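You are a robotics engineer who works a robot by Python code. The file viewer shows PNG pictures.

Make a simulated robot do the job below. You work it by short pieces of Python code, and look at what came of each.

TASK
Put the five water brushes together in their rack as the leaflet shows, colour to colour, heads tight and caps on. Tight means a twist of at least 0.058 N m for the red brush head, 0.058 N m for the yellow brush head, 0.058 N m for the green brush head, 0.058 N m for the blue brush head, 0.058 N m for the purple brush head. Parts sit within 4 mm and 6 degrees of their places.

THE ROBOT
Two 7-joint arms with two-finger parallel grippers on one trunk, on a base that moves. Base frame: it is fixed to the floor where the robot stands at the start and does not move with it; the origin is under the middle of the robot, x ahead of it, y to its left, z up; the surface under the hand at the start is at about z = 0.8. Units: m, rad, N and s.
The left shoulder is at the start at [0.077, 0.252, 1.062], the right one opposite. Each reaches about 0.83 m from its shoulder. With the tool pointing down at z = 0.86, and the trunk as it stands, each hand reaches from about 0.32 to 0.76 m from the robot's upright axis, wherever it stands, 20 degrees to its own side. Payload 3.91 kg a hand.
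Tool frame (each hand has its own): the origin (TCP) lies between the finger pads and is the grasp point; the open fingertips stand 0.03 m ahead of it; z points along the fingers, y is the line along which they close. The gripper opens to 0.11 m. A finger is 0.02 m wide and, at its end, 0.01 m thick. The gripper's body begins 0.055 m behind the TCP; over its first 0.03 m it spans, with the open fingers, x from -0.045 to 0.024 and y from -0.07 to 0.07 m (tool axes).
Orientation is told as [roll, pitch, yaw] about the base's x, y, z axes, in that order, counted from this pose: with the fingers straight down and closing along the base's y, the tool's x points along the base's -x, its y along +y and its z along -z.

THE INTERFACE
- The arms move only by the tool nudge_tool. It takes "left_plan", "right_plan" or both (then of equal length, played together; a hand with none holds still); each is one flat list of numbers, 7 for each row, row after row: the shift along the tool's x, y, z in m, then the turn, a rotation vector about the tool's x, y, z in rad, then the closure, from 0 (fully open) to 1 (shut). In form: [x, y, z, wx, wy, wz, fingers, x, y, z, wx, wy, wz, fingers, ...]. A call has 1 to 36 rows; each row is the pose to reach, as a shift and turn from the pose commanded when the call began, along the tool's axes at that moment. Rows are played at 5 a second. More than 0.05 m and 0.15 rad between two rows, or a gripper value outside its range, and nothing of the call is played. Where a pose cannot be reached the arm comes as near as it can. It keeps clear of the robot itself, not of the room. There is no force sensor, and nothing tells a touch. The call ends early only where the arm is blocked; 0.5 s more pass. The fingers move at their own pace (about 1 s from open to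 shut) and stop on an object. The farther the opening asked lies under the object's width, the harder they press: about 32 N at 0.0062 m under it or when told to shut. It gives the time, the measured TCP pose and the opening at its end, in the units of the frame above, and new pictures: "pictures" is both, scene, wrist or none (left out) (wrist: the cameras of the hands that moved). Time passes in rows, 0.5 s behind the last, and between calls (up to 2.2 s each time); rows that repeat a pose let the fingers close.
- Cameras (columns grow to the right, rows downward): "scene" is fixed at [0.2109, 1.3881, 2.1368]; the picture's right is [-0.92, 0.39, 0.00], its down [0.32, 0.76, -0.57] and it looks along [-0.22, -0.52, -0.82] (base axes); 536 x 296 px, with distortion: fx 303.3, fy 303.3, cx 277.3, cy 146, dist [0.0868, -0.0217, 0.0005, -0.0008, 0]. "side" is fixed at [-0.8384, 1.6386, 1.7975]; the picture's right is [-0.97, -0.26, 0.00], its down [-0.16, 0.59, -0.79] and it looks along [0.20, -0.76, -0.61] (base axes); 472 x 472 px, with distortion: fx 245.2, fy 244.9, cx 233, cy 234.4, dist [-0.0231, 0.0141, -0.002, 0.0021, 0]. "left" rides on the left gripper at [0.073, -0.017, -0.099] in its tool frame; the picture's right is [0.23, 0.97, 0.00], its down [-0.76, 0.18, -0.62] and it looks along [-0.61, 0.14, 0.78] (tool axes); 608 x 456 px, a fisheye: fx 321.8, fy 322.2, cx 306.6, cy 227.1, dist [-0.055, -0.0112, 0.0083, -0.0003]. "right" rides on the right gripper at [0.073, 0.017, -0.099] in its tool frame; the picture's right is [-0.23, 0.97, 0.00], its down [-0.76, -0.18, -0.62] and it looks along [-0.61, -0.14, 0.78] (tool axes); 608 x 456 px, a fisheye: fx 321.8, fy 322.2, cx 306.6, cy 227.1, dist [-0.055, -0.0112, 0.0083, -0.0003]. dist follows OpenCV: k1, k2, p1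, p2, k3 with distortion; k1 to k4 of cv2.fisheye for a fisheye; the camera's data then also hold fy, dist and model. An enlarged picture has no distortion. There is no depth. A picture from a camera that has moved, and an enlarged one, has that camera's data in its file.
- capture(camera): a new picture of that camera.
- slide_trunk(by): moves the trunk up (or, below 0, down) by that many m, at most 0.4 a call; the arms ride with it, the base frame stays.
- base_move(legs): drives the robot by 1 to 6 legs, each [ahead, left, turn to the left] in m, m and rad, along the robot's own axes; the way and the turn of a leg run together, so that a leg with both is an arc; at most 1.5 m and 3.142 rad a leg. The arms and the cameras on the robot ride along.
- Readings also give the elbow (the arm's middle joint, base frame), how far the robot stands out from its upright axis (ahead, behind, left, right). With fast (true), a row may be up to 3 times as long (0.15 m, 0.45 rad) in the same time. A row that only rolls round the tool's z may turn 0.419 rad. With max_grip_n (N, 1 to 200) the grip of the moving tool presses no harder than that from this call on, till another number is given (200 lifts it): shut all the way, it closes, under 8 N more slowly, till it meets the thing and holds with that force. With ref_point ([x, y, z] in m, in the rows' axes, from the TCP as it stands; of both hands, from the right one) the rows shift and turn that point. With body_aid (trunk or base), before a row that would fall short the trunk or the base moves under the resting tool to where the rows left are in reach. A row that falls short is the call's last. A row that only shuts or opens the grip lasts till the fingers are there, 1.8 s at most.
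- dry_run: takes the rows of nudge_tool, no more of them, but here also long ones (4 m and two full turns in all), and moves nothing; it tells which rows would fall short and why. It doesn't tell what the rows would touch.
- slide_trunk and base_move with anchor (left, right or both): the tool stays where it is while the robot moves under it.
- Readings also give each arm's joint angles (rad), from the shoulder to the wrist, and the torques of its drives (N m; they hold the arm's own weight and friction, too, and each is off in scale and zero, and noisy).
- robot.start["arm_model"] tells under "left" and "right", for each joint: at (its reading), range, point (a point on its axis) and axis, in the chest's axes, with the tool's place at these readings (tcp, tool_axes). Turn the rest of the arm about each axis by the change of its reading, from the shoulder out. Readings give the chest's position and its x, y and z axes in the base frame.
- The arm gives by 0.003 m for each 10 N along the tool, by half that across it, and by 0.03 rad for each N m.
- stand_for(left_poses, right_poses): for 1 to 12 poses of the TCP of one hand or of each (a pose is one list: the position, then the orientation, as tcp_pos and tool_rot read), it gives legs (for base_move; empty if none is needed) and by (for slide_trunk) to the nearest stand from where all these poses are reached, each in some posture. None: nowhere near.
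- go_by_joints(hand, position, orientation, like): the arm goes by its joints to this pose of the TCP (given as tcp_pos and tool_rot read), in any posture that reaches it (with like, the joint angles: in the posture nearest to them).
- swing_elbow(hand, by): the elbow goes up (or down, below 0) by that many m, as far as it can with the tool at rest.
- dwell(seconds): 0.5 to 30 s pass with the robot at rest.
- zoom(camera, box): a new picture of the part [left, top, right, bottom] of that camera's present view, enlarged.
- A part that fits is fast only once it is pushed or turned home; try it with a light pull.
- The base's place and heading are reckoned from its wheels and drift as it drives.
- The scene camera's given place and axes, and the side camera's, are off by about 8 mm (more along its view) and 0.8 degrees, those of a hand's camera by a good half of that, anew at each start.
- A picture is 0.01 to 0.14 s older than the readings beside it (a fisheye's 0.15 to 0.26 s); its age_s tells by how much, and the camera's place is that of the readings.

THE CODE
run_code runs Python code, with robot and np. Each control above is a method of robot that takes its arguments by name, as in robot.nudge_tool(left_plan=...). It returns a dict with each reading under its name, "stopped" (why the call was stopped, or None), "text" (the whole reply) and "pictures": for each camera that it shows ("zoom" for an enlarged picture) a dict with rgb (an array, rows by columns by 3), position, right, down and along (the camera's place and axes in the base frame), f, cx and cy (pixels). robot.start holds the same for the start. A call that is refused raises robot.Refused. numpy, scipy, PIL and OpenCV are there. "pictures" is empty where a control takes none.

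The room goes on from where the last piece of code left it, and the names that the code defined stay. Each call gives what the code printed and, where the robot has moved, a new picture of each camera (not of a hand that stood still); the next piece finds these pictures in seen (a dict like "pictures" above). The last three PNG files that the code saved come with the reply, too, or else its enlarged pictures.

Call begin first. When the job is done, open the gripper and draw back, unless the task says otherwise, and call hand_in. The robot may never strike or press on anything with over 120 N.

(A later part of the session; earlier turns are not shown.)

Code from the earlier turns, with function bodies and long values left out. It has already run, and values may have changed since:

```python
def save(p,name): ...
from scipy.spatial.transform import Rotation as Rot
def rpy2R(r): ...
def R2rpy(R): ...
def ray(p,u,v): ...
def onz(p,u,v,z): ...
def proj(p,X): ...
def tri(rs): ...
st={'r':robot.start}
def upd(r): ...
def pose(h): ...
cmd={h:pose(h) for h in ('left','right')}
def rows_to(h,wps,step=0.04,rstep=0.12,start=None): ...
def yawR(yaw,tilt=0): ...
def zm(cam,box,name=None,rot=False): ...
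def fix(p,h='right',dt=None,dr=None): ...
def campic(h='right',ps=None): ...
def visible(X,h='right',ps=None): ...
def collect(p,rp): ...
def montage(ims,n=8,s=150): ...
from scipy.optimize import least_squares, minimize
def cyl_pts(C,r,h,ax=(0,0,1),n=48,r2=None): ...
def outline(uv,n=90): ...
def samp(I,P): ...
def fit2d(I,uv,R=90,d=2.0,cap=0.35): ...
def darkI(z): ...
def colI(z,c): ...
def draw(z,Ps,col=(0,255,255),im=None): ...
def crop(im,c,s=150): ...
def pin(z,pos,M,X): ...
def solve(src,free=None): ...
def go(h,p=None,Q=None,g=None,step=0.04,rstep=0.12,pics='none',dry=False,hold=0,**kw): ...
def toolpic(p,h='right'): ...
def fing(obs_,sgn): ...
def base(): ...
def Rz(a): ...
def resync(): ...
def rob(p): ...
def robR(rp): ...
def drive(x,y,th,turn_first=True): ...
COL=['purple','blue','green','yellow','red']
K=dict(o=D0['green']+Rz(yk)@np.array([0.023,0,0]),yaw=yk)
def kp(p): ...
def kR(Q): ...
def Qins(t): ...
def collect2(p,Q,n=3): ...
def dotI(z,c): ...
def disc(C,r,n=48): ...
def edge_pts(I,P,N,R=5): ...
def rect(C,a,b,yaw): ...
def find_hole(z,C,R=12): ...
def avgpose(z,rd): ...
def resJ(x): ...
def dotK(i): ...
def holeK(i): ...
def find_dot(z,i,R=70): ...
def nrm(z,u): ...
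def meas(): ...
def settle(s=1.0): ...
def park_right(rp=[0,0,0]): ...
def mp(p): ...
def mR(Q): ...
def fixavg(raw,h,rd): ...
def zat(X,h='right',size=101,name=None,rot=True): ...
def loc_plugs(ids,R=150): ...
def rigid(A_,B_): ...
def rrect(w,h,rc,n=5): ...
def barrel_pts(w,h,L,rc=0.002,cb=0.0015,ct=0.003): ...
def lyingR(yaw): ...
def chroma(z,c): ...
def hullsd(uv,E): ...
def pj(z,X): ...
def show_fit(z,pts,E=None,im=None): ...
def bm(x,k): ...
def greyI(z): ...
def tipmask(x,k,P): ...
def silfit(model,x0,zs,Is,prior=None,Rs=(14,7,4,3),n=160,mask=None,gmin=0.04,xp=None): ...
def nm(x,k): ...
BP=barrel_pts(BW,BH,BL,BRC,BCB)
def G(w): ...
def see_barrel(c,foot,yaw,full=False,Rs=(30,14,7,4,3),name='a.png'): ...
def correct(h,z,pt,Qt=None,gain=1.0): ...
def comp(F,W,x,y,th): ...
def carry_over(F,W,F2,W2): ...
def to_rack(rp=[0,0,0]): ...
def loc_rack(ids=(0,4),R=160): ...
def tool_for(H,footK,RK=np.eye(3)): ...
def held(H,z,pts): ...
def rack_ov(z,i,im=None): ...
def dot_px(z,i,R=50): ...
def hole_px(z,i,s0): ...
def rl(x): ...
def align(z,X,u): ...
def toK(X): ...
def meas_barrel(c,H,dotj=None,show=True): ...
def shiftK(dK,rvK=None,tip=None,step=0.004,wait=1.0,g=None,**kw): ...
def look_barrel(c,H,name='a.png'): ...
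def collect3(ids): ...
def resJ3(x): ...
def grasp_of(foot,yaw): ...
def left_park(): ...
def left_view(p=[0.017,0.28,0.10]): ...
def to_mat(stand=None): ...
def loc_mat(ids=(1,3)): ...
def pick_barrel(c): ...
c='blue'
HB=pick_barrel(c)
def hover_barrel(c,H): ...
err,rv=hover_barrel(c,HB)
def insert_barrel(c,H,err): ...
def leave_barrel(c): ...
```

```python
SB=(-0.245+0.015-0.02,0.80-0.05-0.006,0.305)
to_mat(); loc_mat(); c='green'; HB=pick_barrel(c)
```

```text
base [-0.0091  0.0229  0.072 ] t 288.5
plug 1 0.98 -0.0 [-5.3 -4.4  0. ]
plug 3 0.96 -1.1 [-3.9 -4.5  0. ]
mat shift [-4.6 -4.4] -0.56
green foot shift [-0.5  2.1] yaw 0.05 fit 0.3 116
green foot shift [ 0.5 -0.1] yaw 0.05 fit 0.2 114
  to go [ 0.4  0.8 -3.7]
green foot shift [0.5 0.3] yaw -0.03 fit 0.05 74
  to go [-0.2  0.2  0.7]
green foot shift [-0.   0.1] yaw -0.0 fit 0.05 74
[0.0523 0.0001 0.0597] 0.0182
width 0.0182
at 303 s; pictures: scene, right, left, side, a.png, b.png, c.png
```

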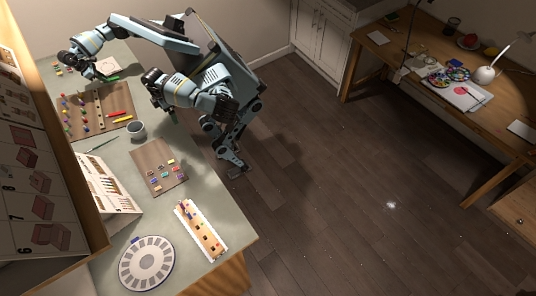

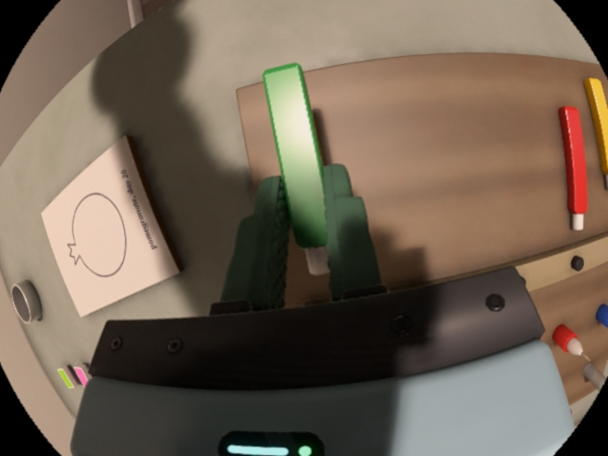

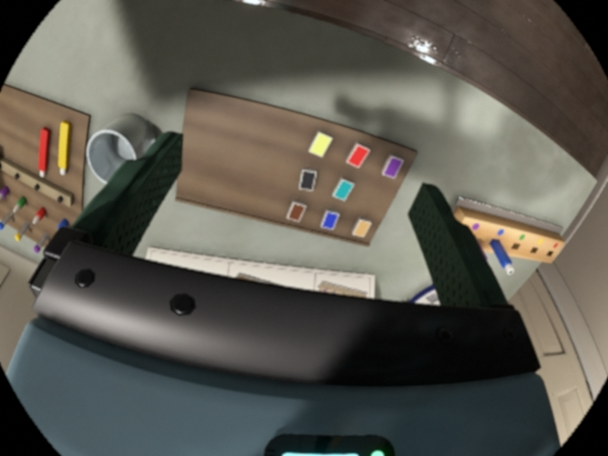

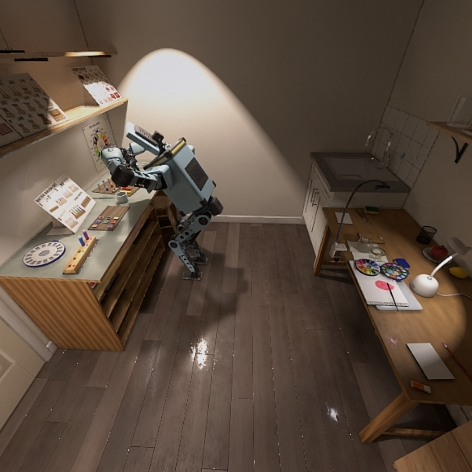

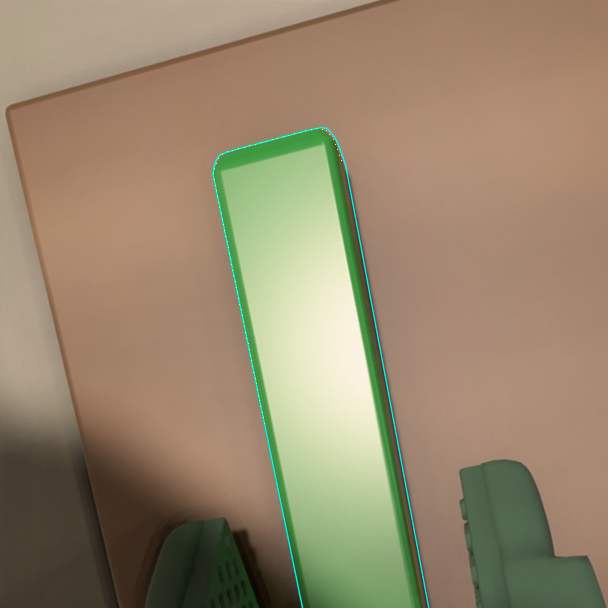

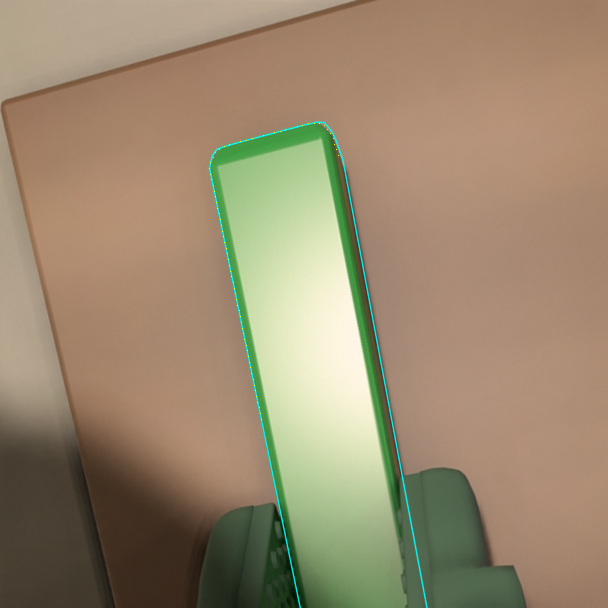

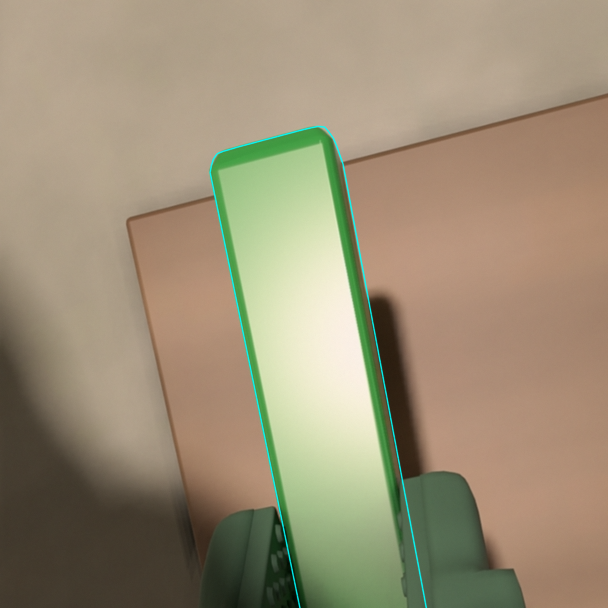

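```python
def meas_barrel(c,H,show=True):
    i=COL.index(c); j=i
    zr=zat(kp(holeK(i)+[0,0,0.008]),size=120); zl=zat(kp(holeK(i)+[0,0,0.04]),'left',size=[101,101,115,130,160][i])
    u,sc,b=dot_px(zr,j); zr=align(zr,kp(dotK(j)),u); u,sc2,b=dot_px(zl,j); zl=align(zl,kp(dotK(j)),u); assert min(sc,sc2)>0.6,(sc,sc2)
    F0=zr['tcp']+zr['Q']@H['t']; Rb=zr['Q']@H['R']; d=F0-zr['position']; d/=np.linalg.norm(d); ey=Rz(K['yaw'])[:,1]
    mod=lambda x,k: BP@(Rot.from_rotvec(ey*x[1]*10).as_matrix()@Rb).T+F0+d*x[0]+[0,0,x[2]]
    def mask(x,k,P):
        u=pj(zl,[F0,F0+Rb[:,2]*0.045,F0+Rb[:,2]*0.08]); t=(P-u[0])@(u[2]-u[0])/np.sum((u[2]-u[0])**2)
        return (t<0.5)|((t>0.96)&(t<1.07))
    x,e,Es=silfit(mod,np.zeros(3),[zl],[chroma(zl,c)],prior=[0.003,0.0002,0.0005],Rs=(14,7,4,3),mask=mask,n=240)
    F=F0+d*x[0]; Rb=Rot.from_rotvec(ey*x[1]*10).as_matrix()@Rb
    err=toK(F)-holeK(i); rv=Rot.from_matrix(Rz(-K['yaw'])@Rb).as_rotvec()
    print('foot-hole mm',(err*1000).round(2),'rot deg',np.degrees(rv).round(2),'lam,tilt,dz',(x*1000).round(2),'fit',round(e,2))
    if show: save(np.hstack([rack_ov(zr,i,show_fit(zr,held(H,zr,BP)))[::-1,::-1],rack_ov(zl,i,show_fit(zl,mod(x,0),Es[0]))[::-1,::-1]]),'c.png')
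    return err,rv
def hover_barrel(c,H):
    i=COL.index(c); to_rack()
    go('right',kp([-0.02,0,0.18]),kR(rpy2R([0,0,0]))); settle(); loc_rack((0,3,4))
    p,Q=tool_for(H,holeK(i)+[0,0,0.09]); go('right',p,Q)
    left_view([0.017,0.30 if i==4 else 0.28,0.10])
    p,Q=tool_for(H,holeK(i)+[0,0,0.010]); go('right',p,Q,step=0.015); settle()
    print('joints',st['r']['right_joint angles'],st['r']['right_elbow'])
    d=go('right',p-[0,0,0.055],Q,step=0.005,dry=True); assert d.startswith('every'),d
    err,rv=meas_barrel(c,H); tgt=np.array([0,0,0.0025]); assert np.abs(err[:2]).max()<0.008
    for it in range(6):
        if it and np.all(np.abs((err-tgt)[:2])<0.00045) and abs(err[2]-tgt[2])<0.0015: return err
        shiftK((tgt-err)*(1 if it==0 else 0.7),-rv if it==0 else None,H['t']); err,rv=meas_barrel(c,H)
    assert np.abs(err[:2]).max()<0.0007
    return err
def insert_barrel(c,H):
    F,Fc=look_barrel(c,H); d0=(F-Fc)[2]
    shiftK([0,0,-0.0085],step=0.002); F,Fc=look_barrel(c,H); assert (F-Fc)[2]-d0<0.0025,'did not enter'
    shiftK([0,-F[1]*0.5,-0.018],step=0.003); F,Fc=look_barrel(c,H); assert (F-Fc)[2]-d0<0.0035,'stuck'
    for k in range(5):
        shiftK([0,0,-0.003],step=0.0015); F,Fc=look_barrel(c,H,'a.png')
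        if (F-Fc)[2]-d0>0.002 and F[2]<-0.027: break
    assert F[2]<-0.027
    shiftK([0,0,0.001],wait=0.5); go('right',g=G(0.034)); settle(0.5); leave_barrel(c)
err=hover_barrel(c,HB); insert_barrel(c,HB)
```

```text
base [-0.2354  0.7606  0.249 ] t 314.6
dot 0 1.0 6.86 [2.8 4.1 0. ]
dot 3 0.99 6.83 [3.5 4.9 0. ]
dot 4 1.0 6.8 [3.7 5.1 0. ]
rack [0.3519 0.8119 0.8389] 15.33 0.44
joints [2.402, 0.466, -2.054, 2.157, -2.62, 1.379, -1.18] [0.2238, 0.4886, 1.1474]
foot-hole mm [-0.38  1.14  8.85] rot deg [0.06 0.24 0.21] lam,tilt,dz [1.6  0.03 0.48] fit 0.72
foot-hole mm [ 1.61 -1.02  2.16] rot deg [-0.29 -0.19 -0.26] lam,tilt,dz [ 1.16 -0.01 -0.19] fit 1.01
foot-hole mm [ 0.49 -1.25  2.1 ] rot deg [-0.34 -0.27 -0.3 ] lam,tilt,dz [ 1.82 -0.07 -0.14] fit 0.62
foot-hole mm [-0.3  -0.53  3.05] rot deg [-0.3  -0.23 -0.28] lam,tilt,dz [ 1.65 -0.08 -0.14] fit 0.62
foot-hole mm [0.34 0.21 2.04] rot deg [-0.28 -0.26 -0.35] lam,tilt,dz [ 1.82 -0.08 -0.08] fit 0.65
foot [-1.31  0.45  2.75] commanded [-0.88  0.83  3.79] torques [13.81, -0.59, 7.7, -0.2, -0.75, 0.61, 0.07] w 0.0182 1.0
foot [-1.21  0.35 -5.43] commanded [-0.88  0.83 -4.71] torques [14.18, 0.35, 7.33, -0.9, -0.74, 0.69, -0.07] w 0.0182 1.0
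foot [ -1.22   0.08 -23.11] commanded [ -0.88   0.65 -22.71] torques [14.03, 0.5, 7.01, -0.63, -0.66, 0.64, 0.07] w 0.0182 1.0
foot [ -0.61  -0.04 -25.84] commanded [ -0.88   0.65 -25.71] torques [13.78, -0.23, 6.98, -0.69, -0.7, 0.75, -0.08] w 0.0182 1.0
foot [ -0.09  -0.23 -29.09] commanded [ -0.88   0.65 -28.71] torques [14.45, 0.01, 7.2, 0.16, -0.73, 0.65, 0.04] w 0.0182 1.0
foot [  0.29   0.17 -29.18] commanded [ -0.88   0.65 -31.71] torques [10.98, -0.94, 4.34, -0.01, 0.24, -0.07, 0.05] w 0.0182 1.0
at 348 s; pictures: scene, right, left, side, c.png, a.png, b.png
```

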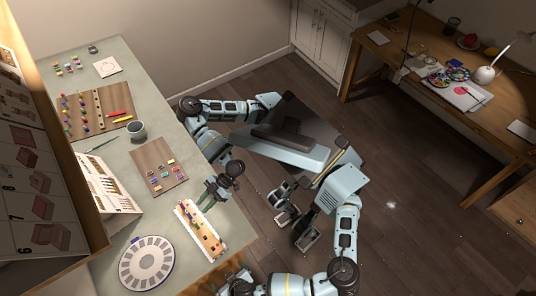

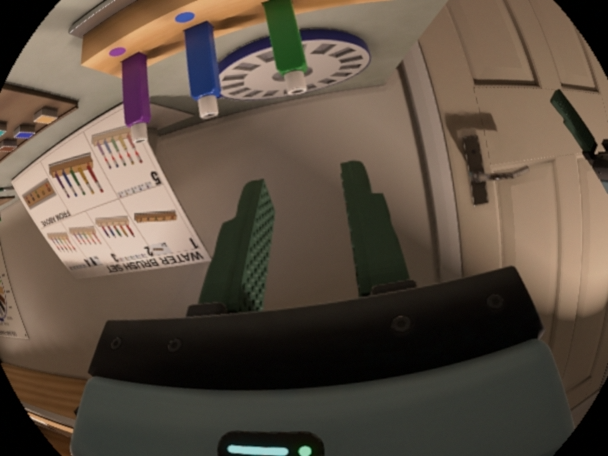

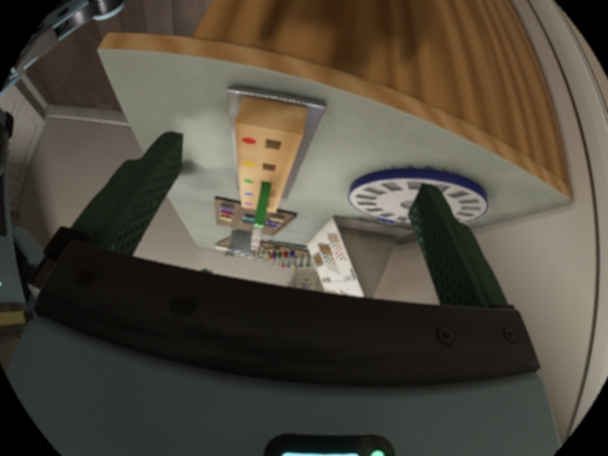

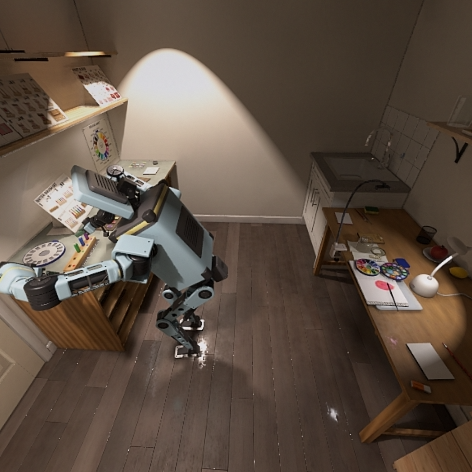

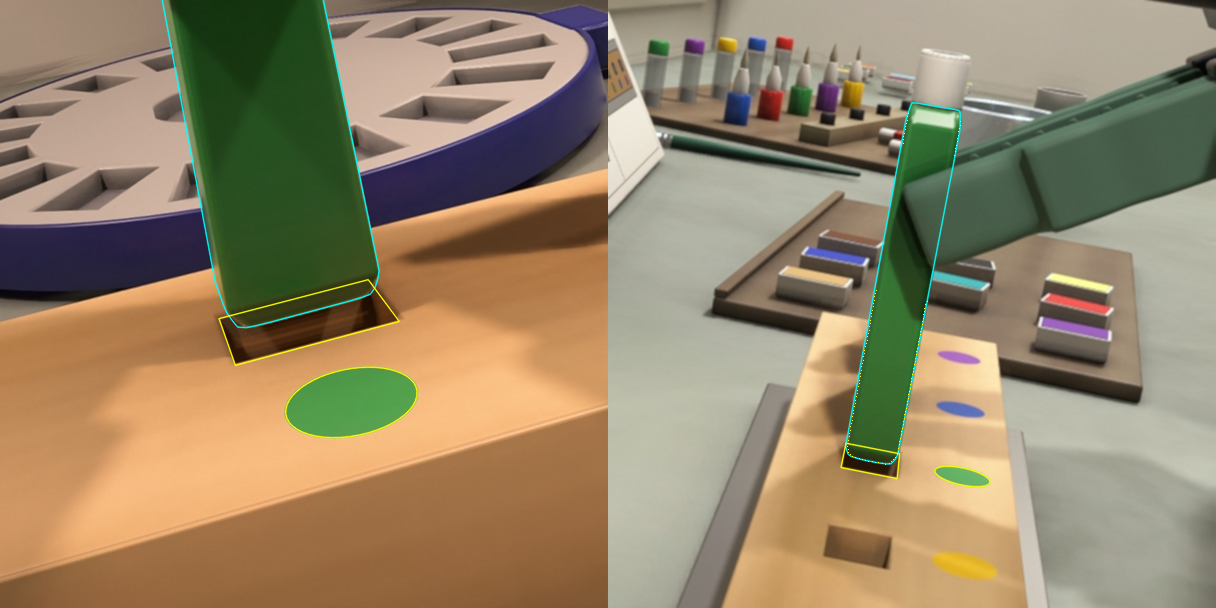

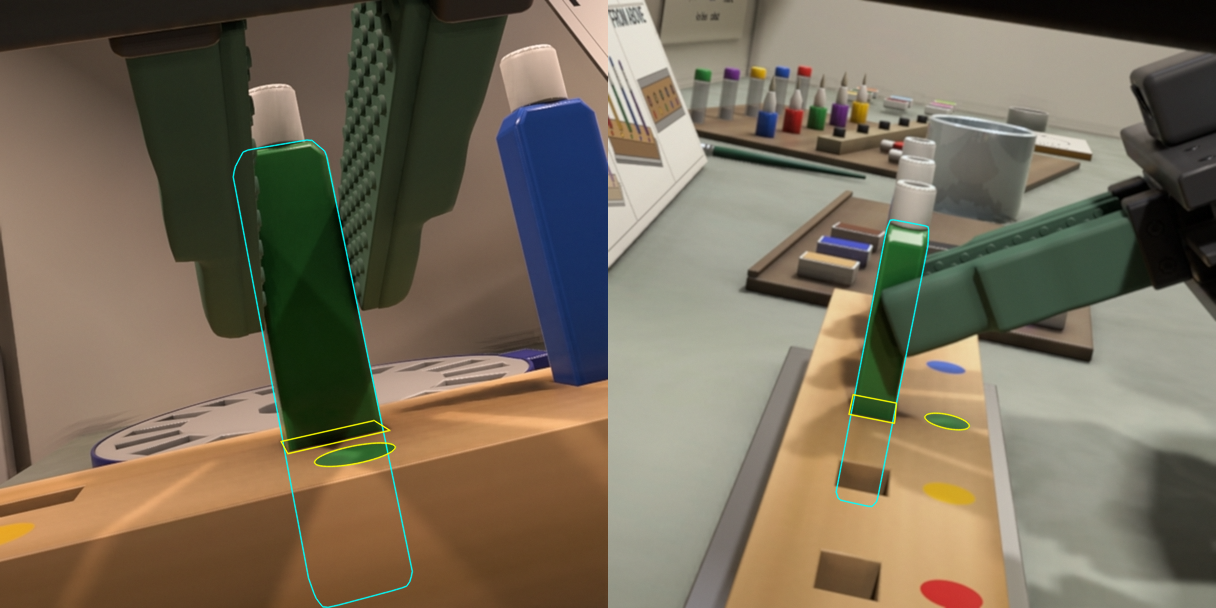

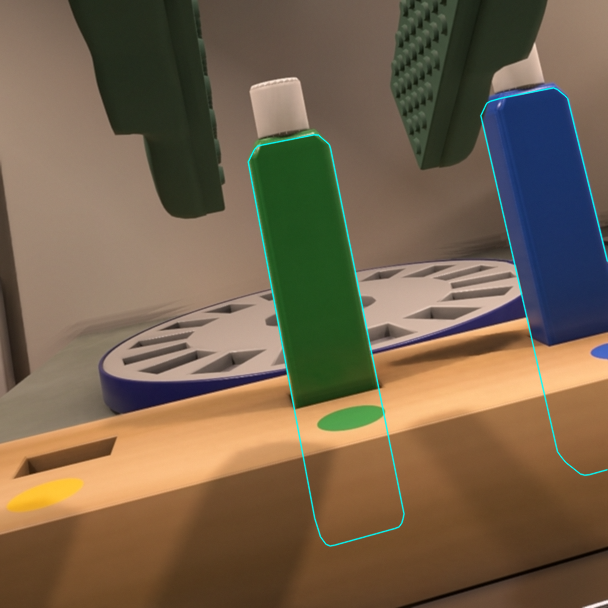

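```python
SA=(-0.015,0.10,0.12)
to_mat(); loc_mat(); c='yellow'; HB=pick_barrel(c)
```

```text
base [-0.024   0.0973  0.052 ] t 363.6
plug 1 0.98 2.0 [-10.4  -1.9   0. ]
plug 3 0.95 0.5 [-9.2 -1.9  0. ]
mat shift [-9.8 -1.9] -0.48
yellow foot shift [0.9 0.9] yaw 0.07 fit 0.26 116
yellow foot shift [-0.2 -0.1] yaw 0.02 fit 0.25 116
  to go [-0.  -1.2 -5.5]
yellow foot shift [-0.4  0.3] yaw -0.04 fit 0.23 118
  to go [-0.7  0.4 -1. ]
yellow foot shift [ 0.6 -0.7] yaw 0.2 fit 0.26 117
[ 0.0526 -0.0001  0.0598] 0.0181
width 0.0181
at 378 s; pictures: scene, right, left, side, a.png, b.png, c.png
```

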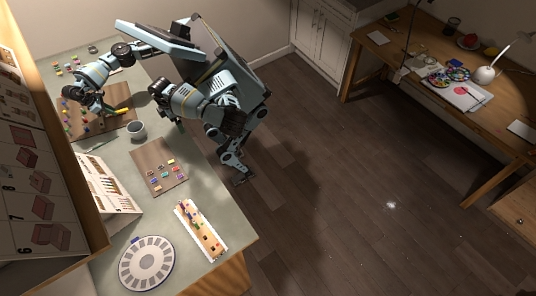

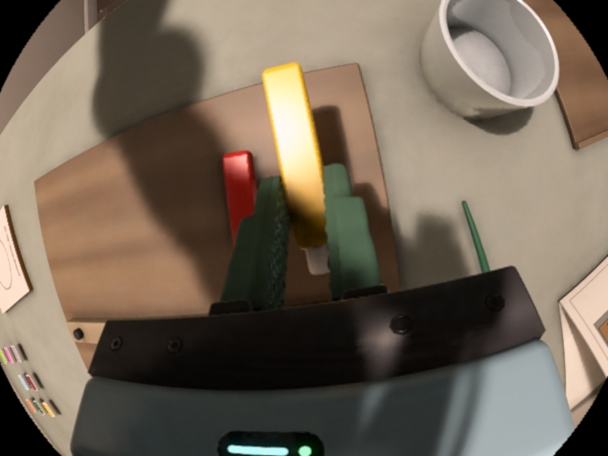

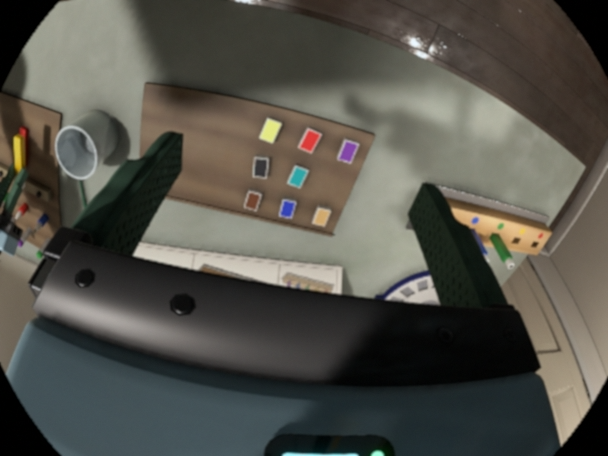

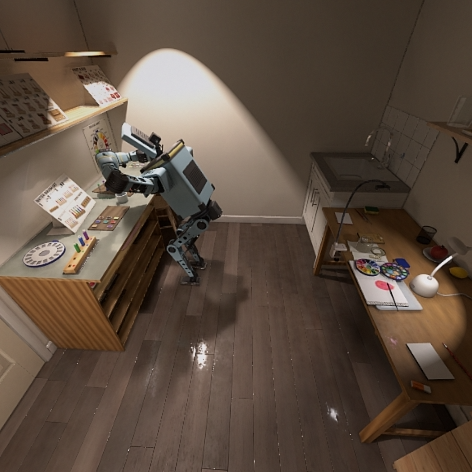

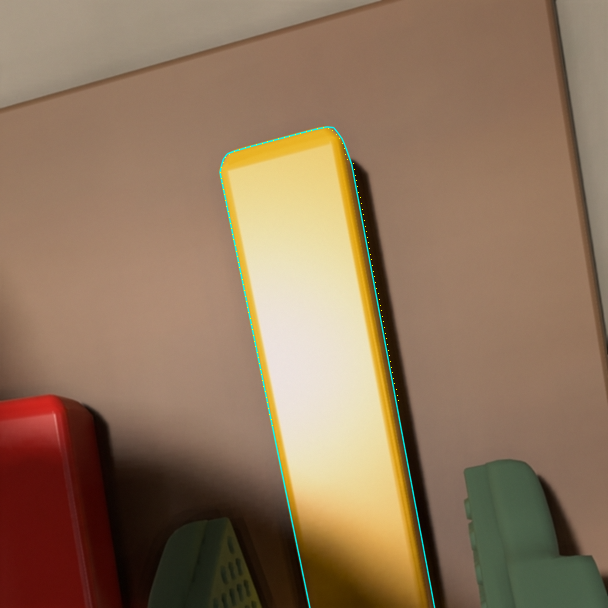

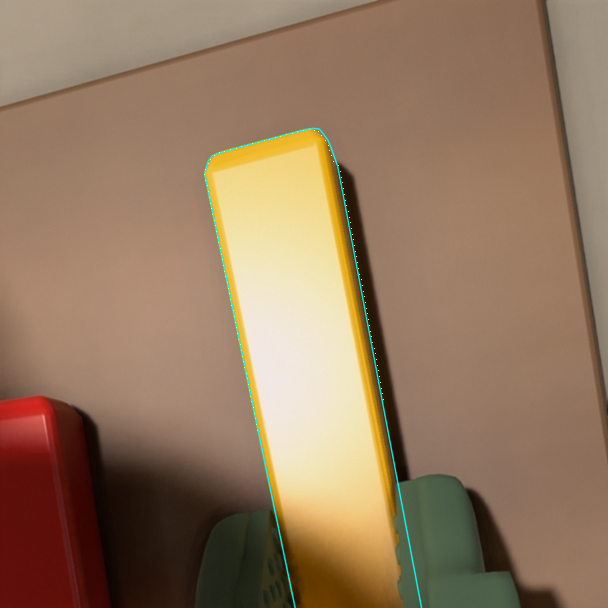

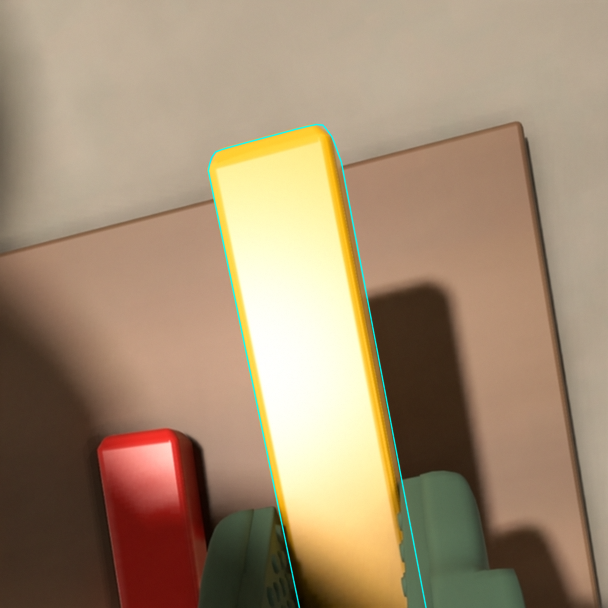

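```python
SB=(-0.245,0.80,0.305)
err=hover_barrel(c,HB); insert_barrel(c,HB)
```

```text
base [-0.2329  0.8097  0.257 ] t 388.3
dot 0 1.0 6.84 [ 4.3 -0.1  0. ]
dot 3 0.99 6.82 [5.  0.2 0. ]
dot 4 1.0 6.78 [5.1 0.3 0. ]
rack [0.3546 0.8124 0.8389] 14.62 0.12
joints [2.424, 0.426, -2.065, 2.168, -2.59, 1.422, -1.133] [0.2224, 0.5531, 1.1518]
foot-hole mm [ 2.34 -1.37  8.83] rot deg [-0.15  0.08 -0.14] lam,tilt,dz [ 1.5  -0.01  0.53] fit 0.45
foot-hole mm [-0.07 -0.63  1.81] rot deg [-0.18  0.1  -0.09] lam,tilt,dz [1.82 0.02 0.62] fit 0.65
foot-hole mm [-0.06 -0.69  2.8 ] rot deg [-0.16  0.08 -0.15] lam,tilt,dz [1.77 0.01 0.64] fit 0.53
foot-hole mm [-0.1  -0.66  2.79] rot deg [-0.16  0.09 -0.14] lam,tilt,dz [1.72 0.03 0.62] fit 0.53
foot-hole mm [-0.19  0.77  1.76] rot deg [-0.18  0.07 -0.1 ] lam,tilt,dz [1.5  0.02 0.54] fit 0.45
foot-hole mm [-0.17  0.73  2.76] rot deg [-0.17  0.09 -0.14] lam,tilt,dz [ 1.65 -0.02  0.67] fit 0.58
foot-hole mm [0.63 0.05 2.74] rot deg [-0.21  0.11 -0.13] lam,tilt,dz [1.25 0.08 0.65] fit 0.58
foot [-0.51  0.21  3.21] commanded [-1.93  1.7   4.08] torques [13.9, 0.35, 7.36, -1.07, -0.72, 0.62, 0.0] w 0.0181 1.0
foot [-0.61  0.26 -6.02] commanded [-1.93  1.7  -4.42] torques [13.41, 0.04, 7.01, -1.1, -0.75, 0.74, 0.02] w 0.0181 1.0
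foot [ -0.96   0.43 -23.36] commanded [ -1.93   1.57 -22.42] torques [13.8, 0.87, 6.96, -0.88, -0.67, 0.69, -0.02] w 0.0181 1.0
foot [ -1.49   0.52 -26.43] commanded [ -1.93   1.57 -25.42] torques [14.02, 0.45, 6.72, -1.04, -0.71, 0.63, -0.02] w 0.0181 1.0
foot [ -0.99   0.46 -29.11] commanded [ -1.93   1.57 -28.42] torques [12.77, -1.11, 6.94, 0.34, -0.45, 0.26, 0.06] w 0.0181 1.0
foot [ -1.86   0.68 -28.92] commanded [ -1.93   1.57 -31.42] torques [10.39, -1.03, 4.22, 0.69, 0.53, -0.42, 0.07] w 0.0181 1.0
at 425 s; pictures: scene, right, left, side, c.png, a.png, b.png
```

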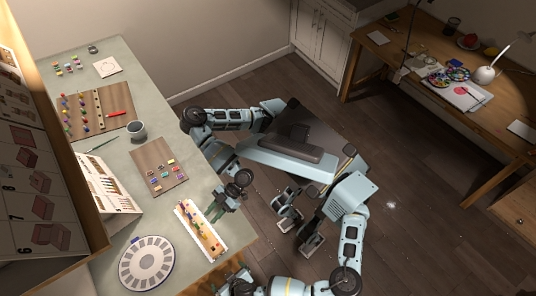

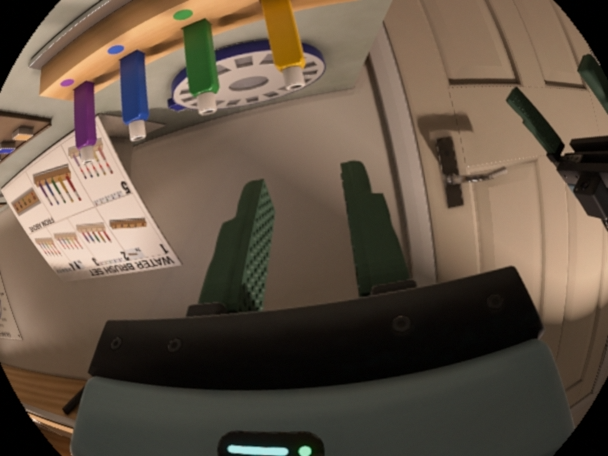

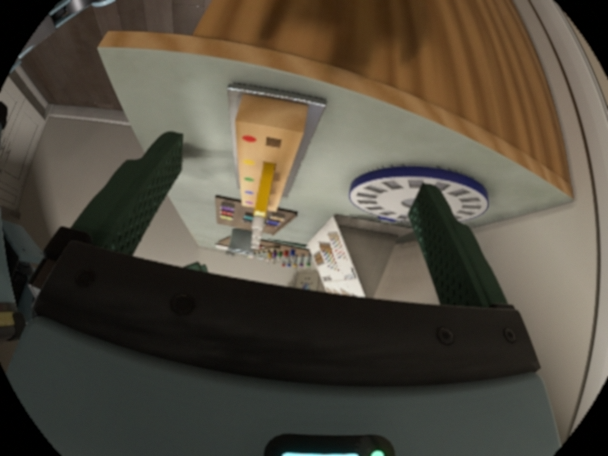

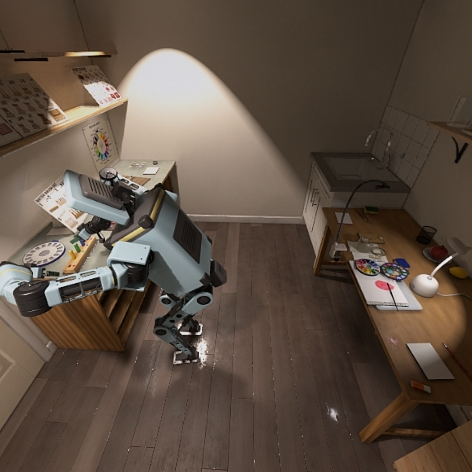

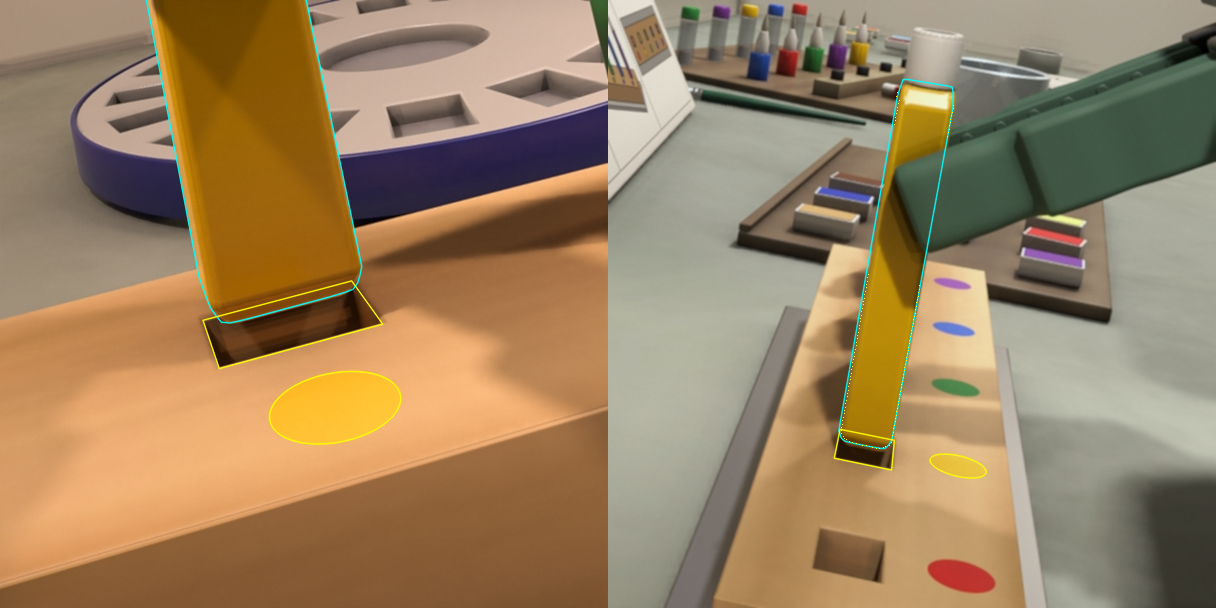

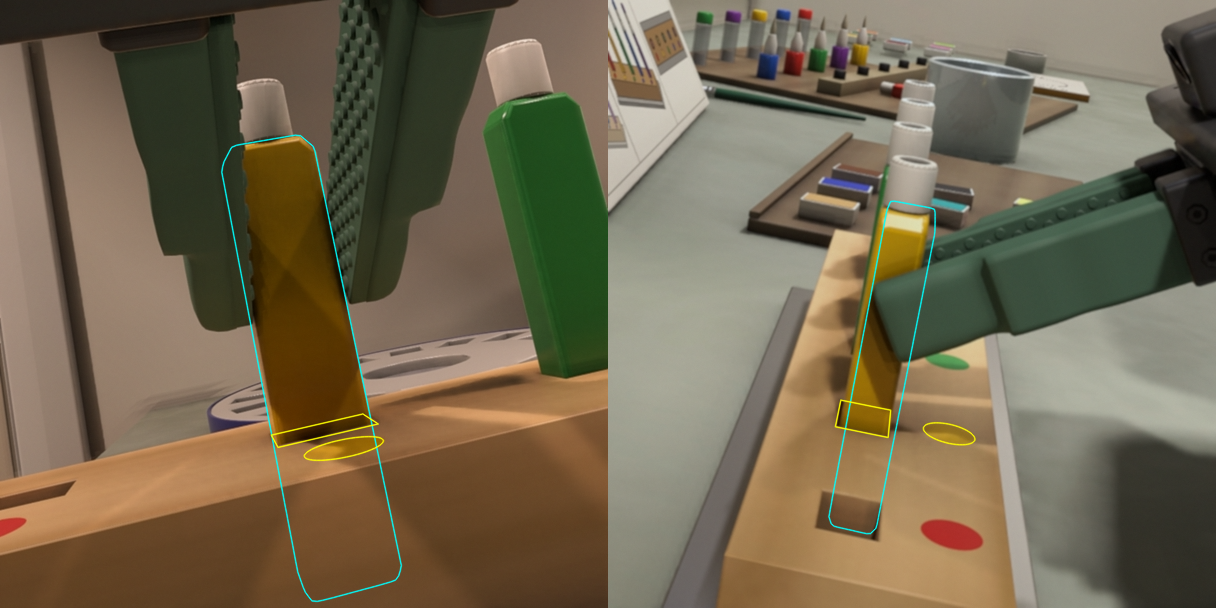

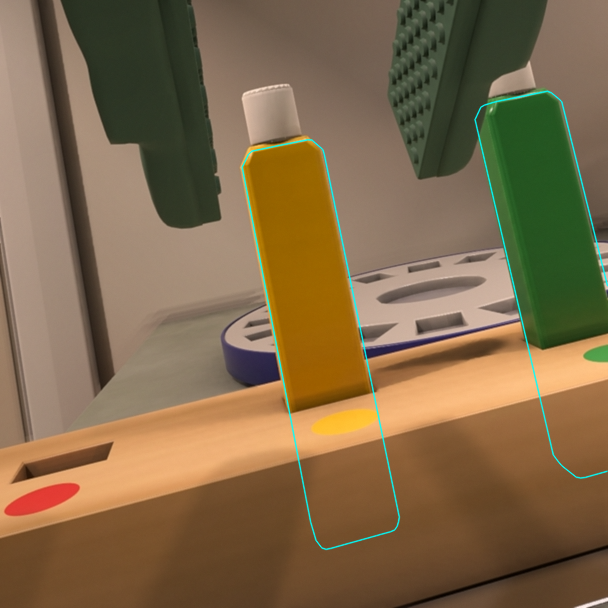

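```python
to_mat(); loc_mat(); c='red'; HB=pick_barrel(c)
```

```text
base [-0.0386  0.0995  0.066 ] t 440.2
plug 1 0.97 2.5 [-15.4   0.9   0. ]
plug 3 0.95 2.2 [-15.    0.4   0. ]
mat shift [-15.2   0.6] -0.14
red foot shift [1.3 0.1] yaw -0.53 fit 0.29 116
red foot shift [ 0.7 -0.1] yaw 0.03 fit 0.21 114
  to go [-0.9 -0.4 -6. ]
red foot shift [-0.  -0.5] yaw -0.03 fit 0.18 117
  to go [-1.  -0.4 -0.6]
red foot shift [-0.   0.1] yaw 0.28 fit 0.17 115
[ 0.0525 -0.0002  0.0611] 0.0179
width 0.0179
at 454 s; pictures: scene, right, left, side, a.png, b.png, c.png
```

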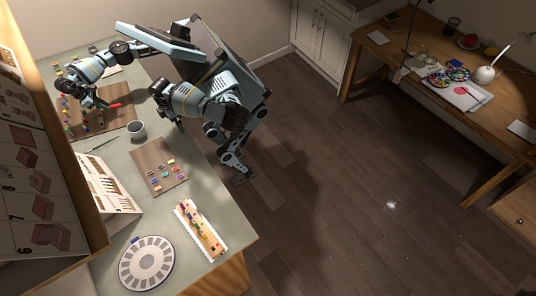

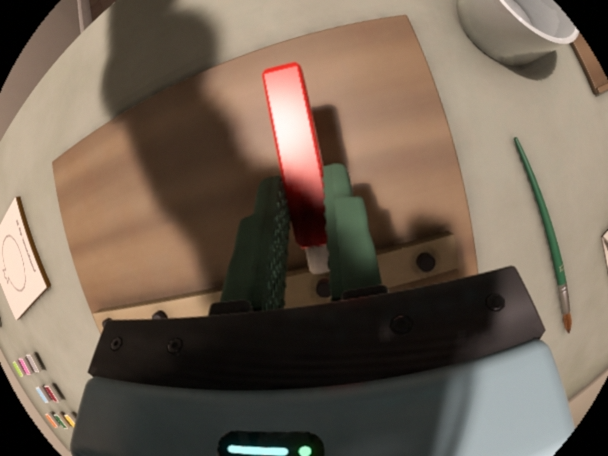

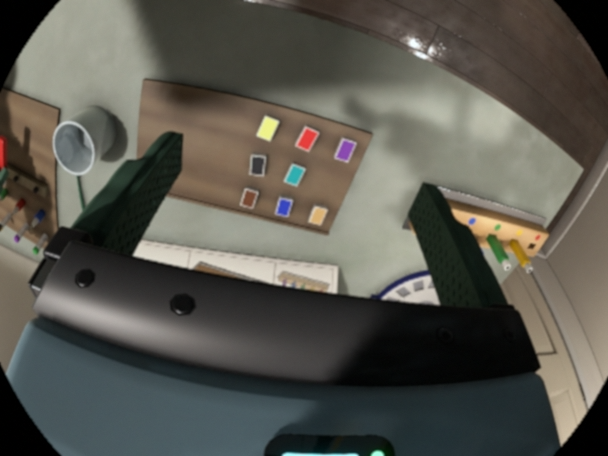

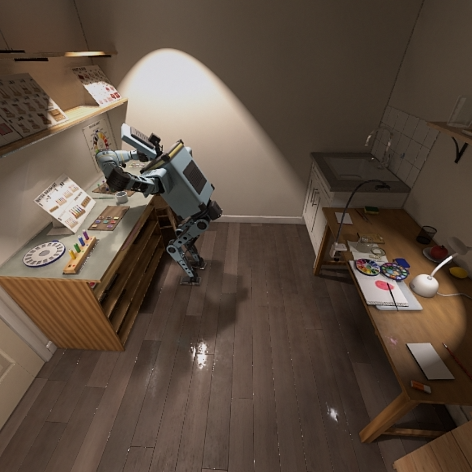

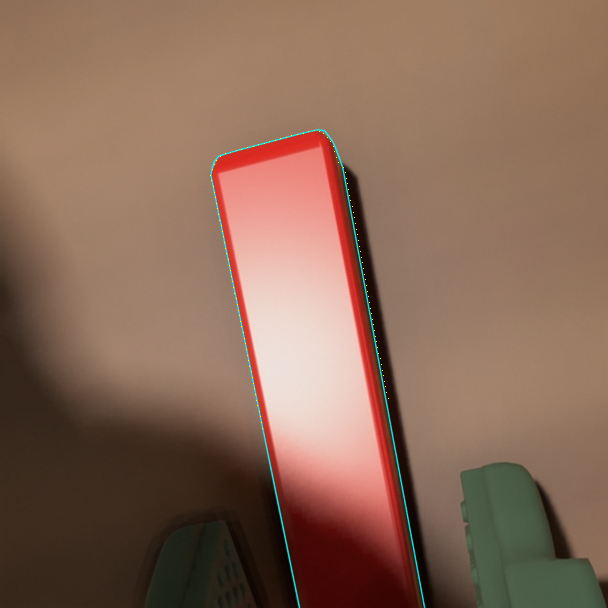

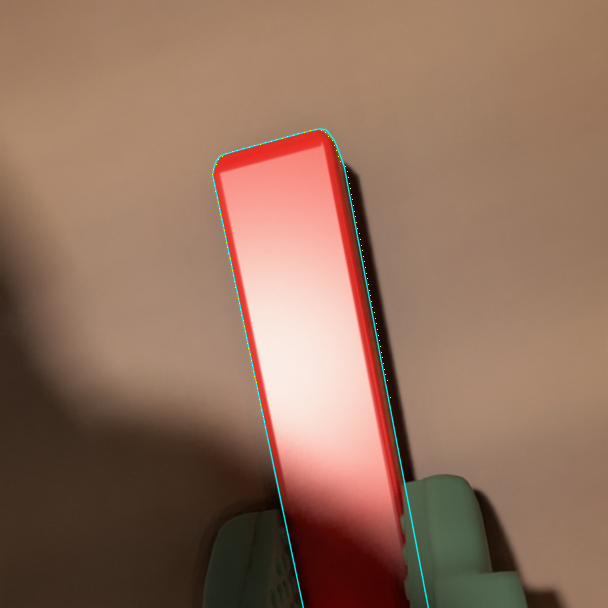

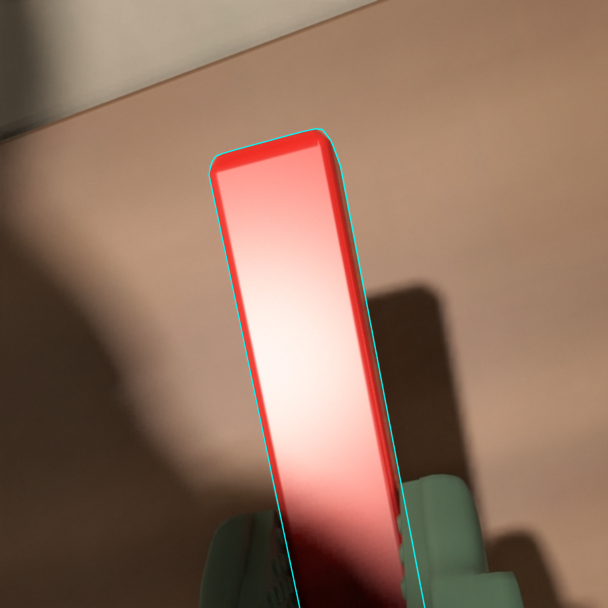

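```python
err=hover_barrel(c,HB); insert_barrel(c,HB)
```

```text
base [-0.2377  0.8351  0.252 ] t 465.0
dot 0 1.0 6.86 [6.5 4.4 0. ]
dot 3 0.99 6.83 [7.1 5.1 0. ]
dot 4 1.0 6.79 [7.4 5.3 0. ]
rack [0.3486 0.8185 0.8389] 14.22 0.35
joints [2.428, 0.284, -2.037, 2.114, -2.532, 1.475, -1.079] [0.2186, 0.6222, 1.1533]
foot-hole mm [ 0.46 -2.63  9.41] rot deg [ 0.13 -0.17  0.13] lam,tilt,dz [ 1.62 -0.12 -0.61] fit 1.08
foot-hole mm [-0.43 -0.04  2.43] rot deg [-0.24  0.24  0.14] lam,tilt,dz [ 0.45  0.06 -0.58] fit 0.49
foot [-0.83  0.02  2.61] commanded [-0.46  2.63  3.09] torques [13.82, 1.02, 7.41, -0.87, -0.67, 0.7, -0.06] w 0.0179 1.0
foot [-0.74  0.23 -5.97] commanded [-0.46  2.63 -5.41] torques [13.83, 0.92, 7.43, -1.1, -0.75, 0.87, 0.02] w 0.0179 1.0
foot [  0.09  -0.14 -23.87] commanded [ -0.46   2.51 -23.41] torques [14.04, 0.34, 6.9, -1.05, -0.68, 0.68, 0.02] w 0.0179 1.0
foot [  0.44  -0.17 -25.92] commanded [ -0.46   2.51 -26.41] torques [14.02, 0.77, 6.86, -0.89, -0.73, 0.82, -0.05] w 0.0179 1.0
foot [  0.01   0.34 -28.31] commanded [ -0.46   2.51 -29.41] torques [12.11, -0.4, 7.54, -0.78, -0.45, -0.01, -0.01] w 0.0179 1.0
foot [ -0.68   0.46 -28.27] commanded [ -0.46   2.51 -32.41] torques [9.88, -0.81, 4.91, 0.26, 0.6, -0.7, 0.07] w 0.0179 1.0
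at 494 s; pictures: scene, right, left, side, c.png, a.png, b.png
```

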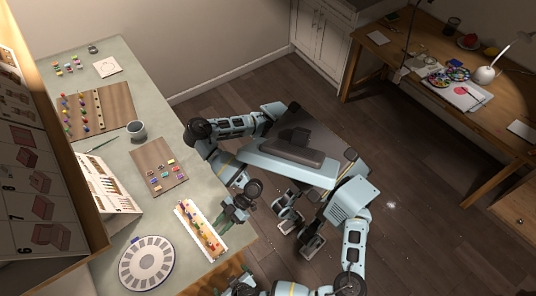

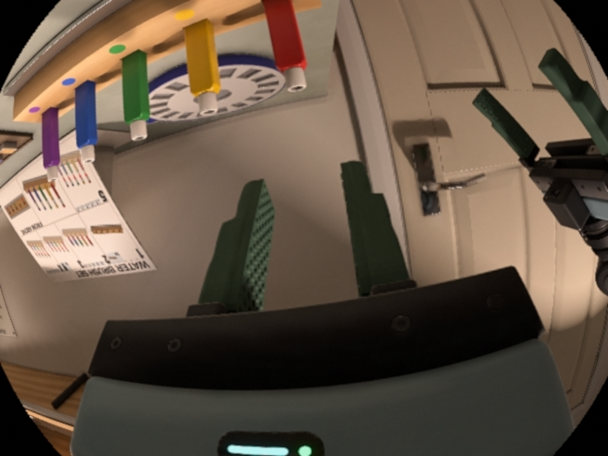

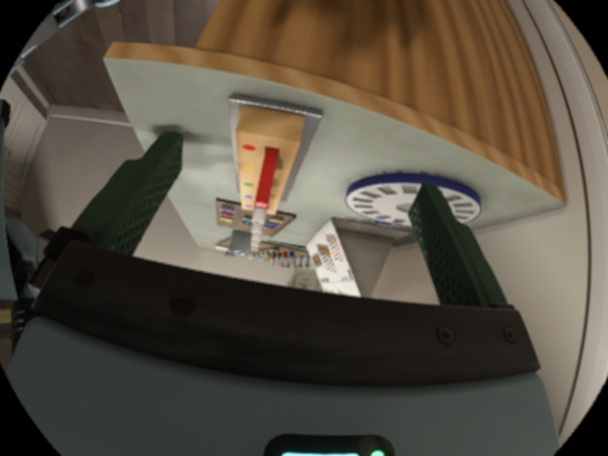

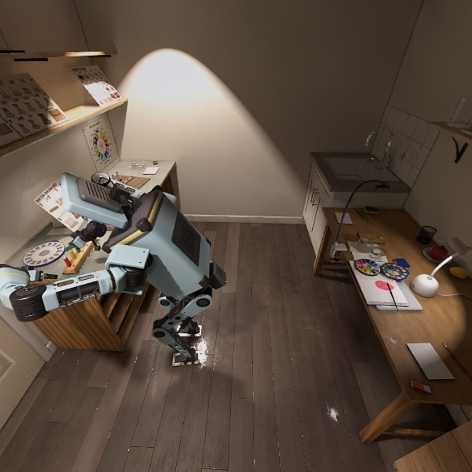

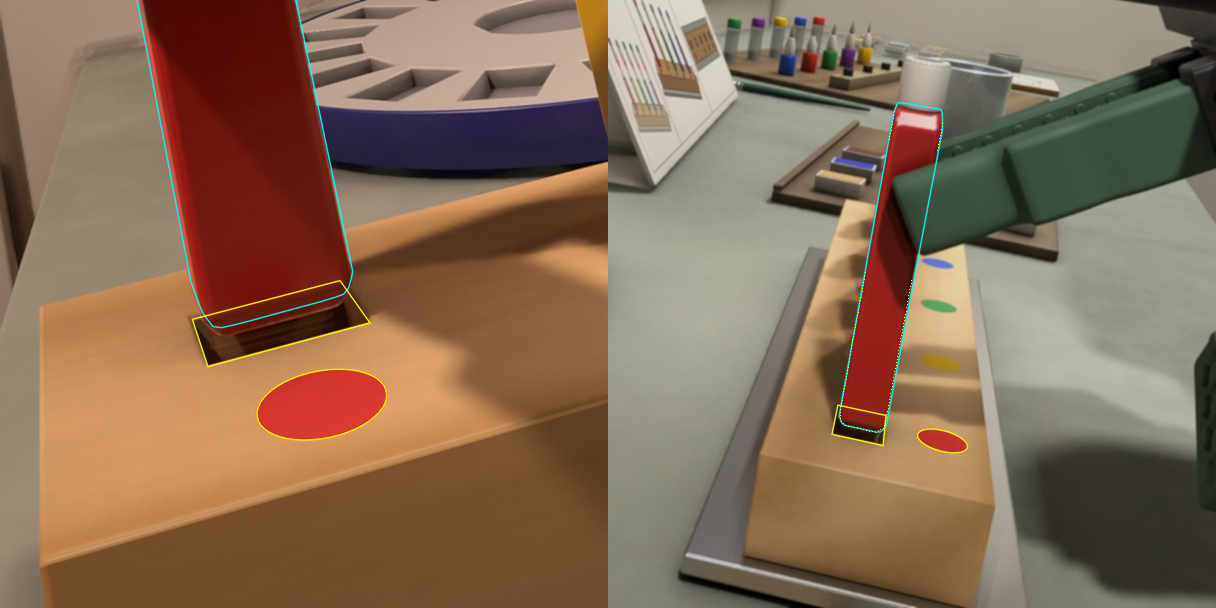

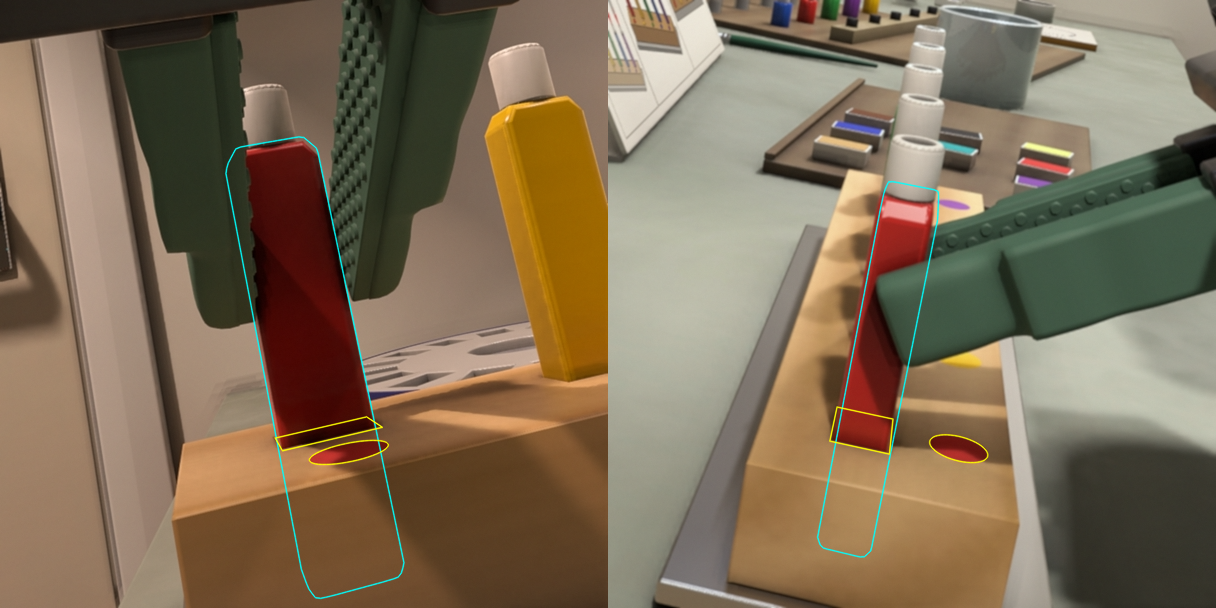

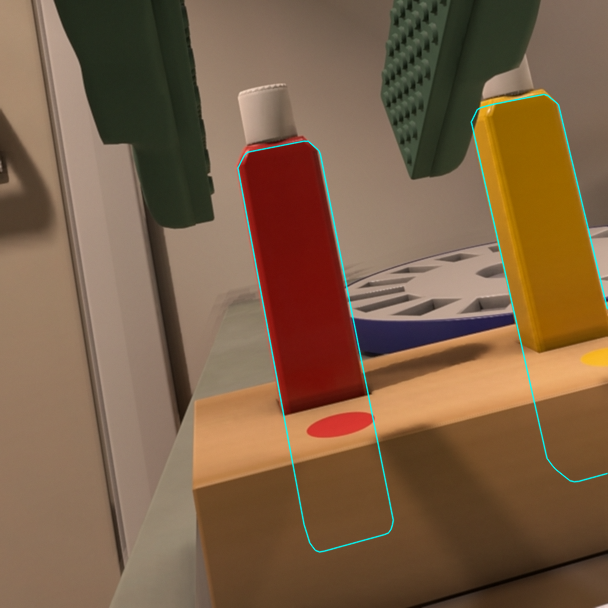

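```python
QL2=rpy2R([0,-np.radians(50),np.radians(-68)]); PL2=np.array([-0.10,0.29,0.105])
print(toK(campic('left',(kp(PL2),kR(QL2)))['position']), go('left',kp(PL2),kR(QL2),dry=True))
go('right',kp([-0.06,0.0,0.16]),kR(rpy2R([0,0,0])))
go('left',kp(PL2),kR(QL2))
NZ=0.071
def see_bore(z,N,R=40):
    I=darkI(z); C=N-[0,0,0.0012]; uv=pj(z,disc(C,0.004)); s,scl,sc,P=fit2d(I,uv,R=R,cap=0.3)
    P,Nn=outline(uv+s); E,g=edge_pts(I,P,Nn,5)
    f=least_squares(lambda y:hullsd(uv+y[:2],E)-y[2],np.r_[s,0],loss='soft_l1',f_scale=0.4)
    u=pj(z,C)[0]+f.x[:2]
    return u,sc,f.x[2],E
NK={}; ims=[]; RS={}
for i in range(5):
    go('right',kp(holeK(i)+[0,0,0.135]),kR(rpy2R([0,0,0]))); settle()
    zd=zat(kp(dotK(i))); u,sc,b=dot_px(zd,i); sh=align(zd,kp(dotK(i)),u)['shift']
    z=zat(kp(holeK(i)+[0,0,NZ])); z['position']=z['position']+sh
    u,sc,b,E=see_bore(z,kp(holeK(i)+[0,0,NZ])); NK[i]=toK(onz(z,*u,K['o'][2]+NZ-0.0012))+[0,0,0.0012]; RS[i]=ray(z,*u)
    print(i,((NK[i]-holeK(i))*1000).round(2),round(sc,2),round(b,2),(sh*1000).round(2)); ims.append(crop(draw(z,[E]),u,250))
save(montage(ims,5,250),'a.png')
zl=zat(kp([0,0.02,0.05]),'left',size=130); im=None
for i in range(5): im=draw(zl,[pj(zl,disc(kp(NK[i]),0.0055)),pj(zl,disc(kp(dotK(i)),0.00685))],im=im)
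save(im[::-1,::-1].copy(),'b.png')
```

```text
[-0.1545  0.3904  0.1125] every row is in reach
0 [ 0.75  0.13 71.  ] 0.91 0.39 [-0.83 -0.67 -0.19]
1 [ 0.74 -0.06 71.  ] 0.96 0.28 [-0.09  0.31 -0.03]
2 [ 1.81  0.01 71.  ] 0.97 0.42 [-0.48 -0.11 -0.11]
3 [ 0.97  0.38 71.  ] 0.96 0.52 [-0.22 -0.01 -0.05]
4 [ 1.25  0.22 71.  ] 0.96 0.16 [ 0.33 -1.13  0.1 ]
at 507 s; pictures: scene, right, left, side, a.png, b.png
```

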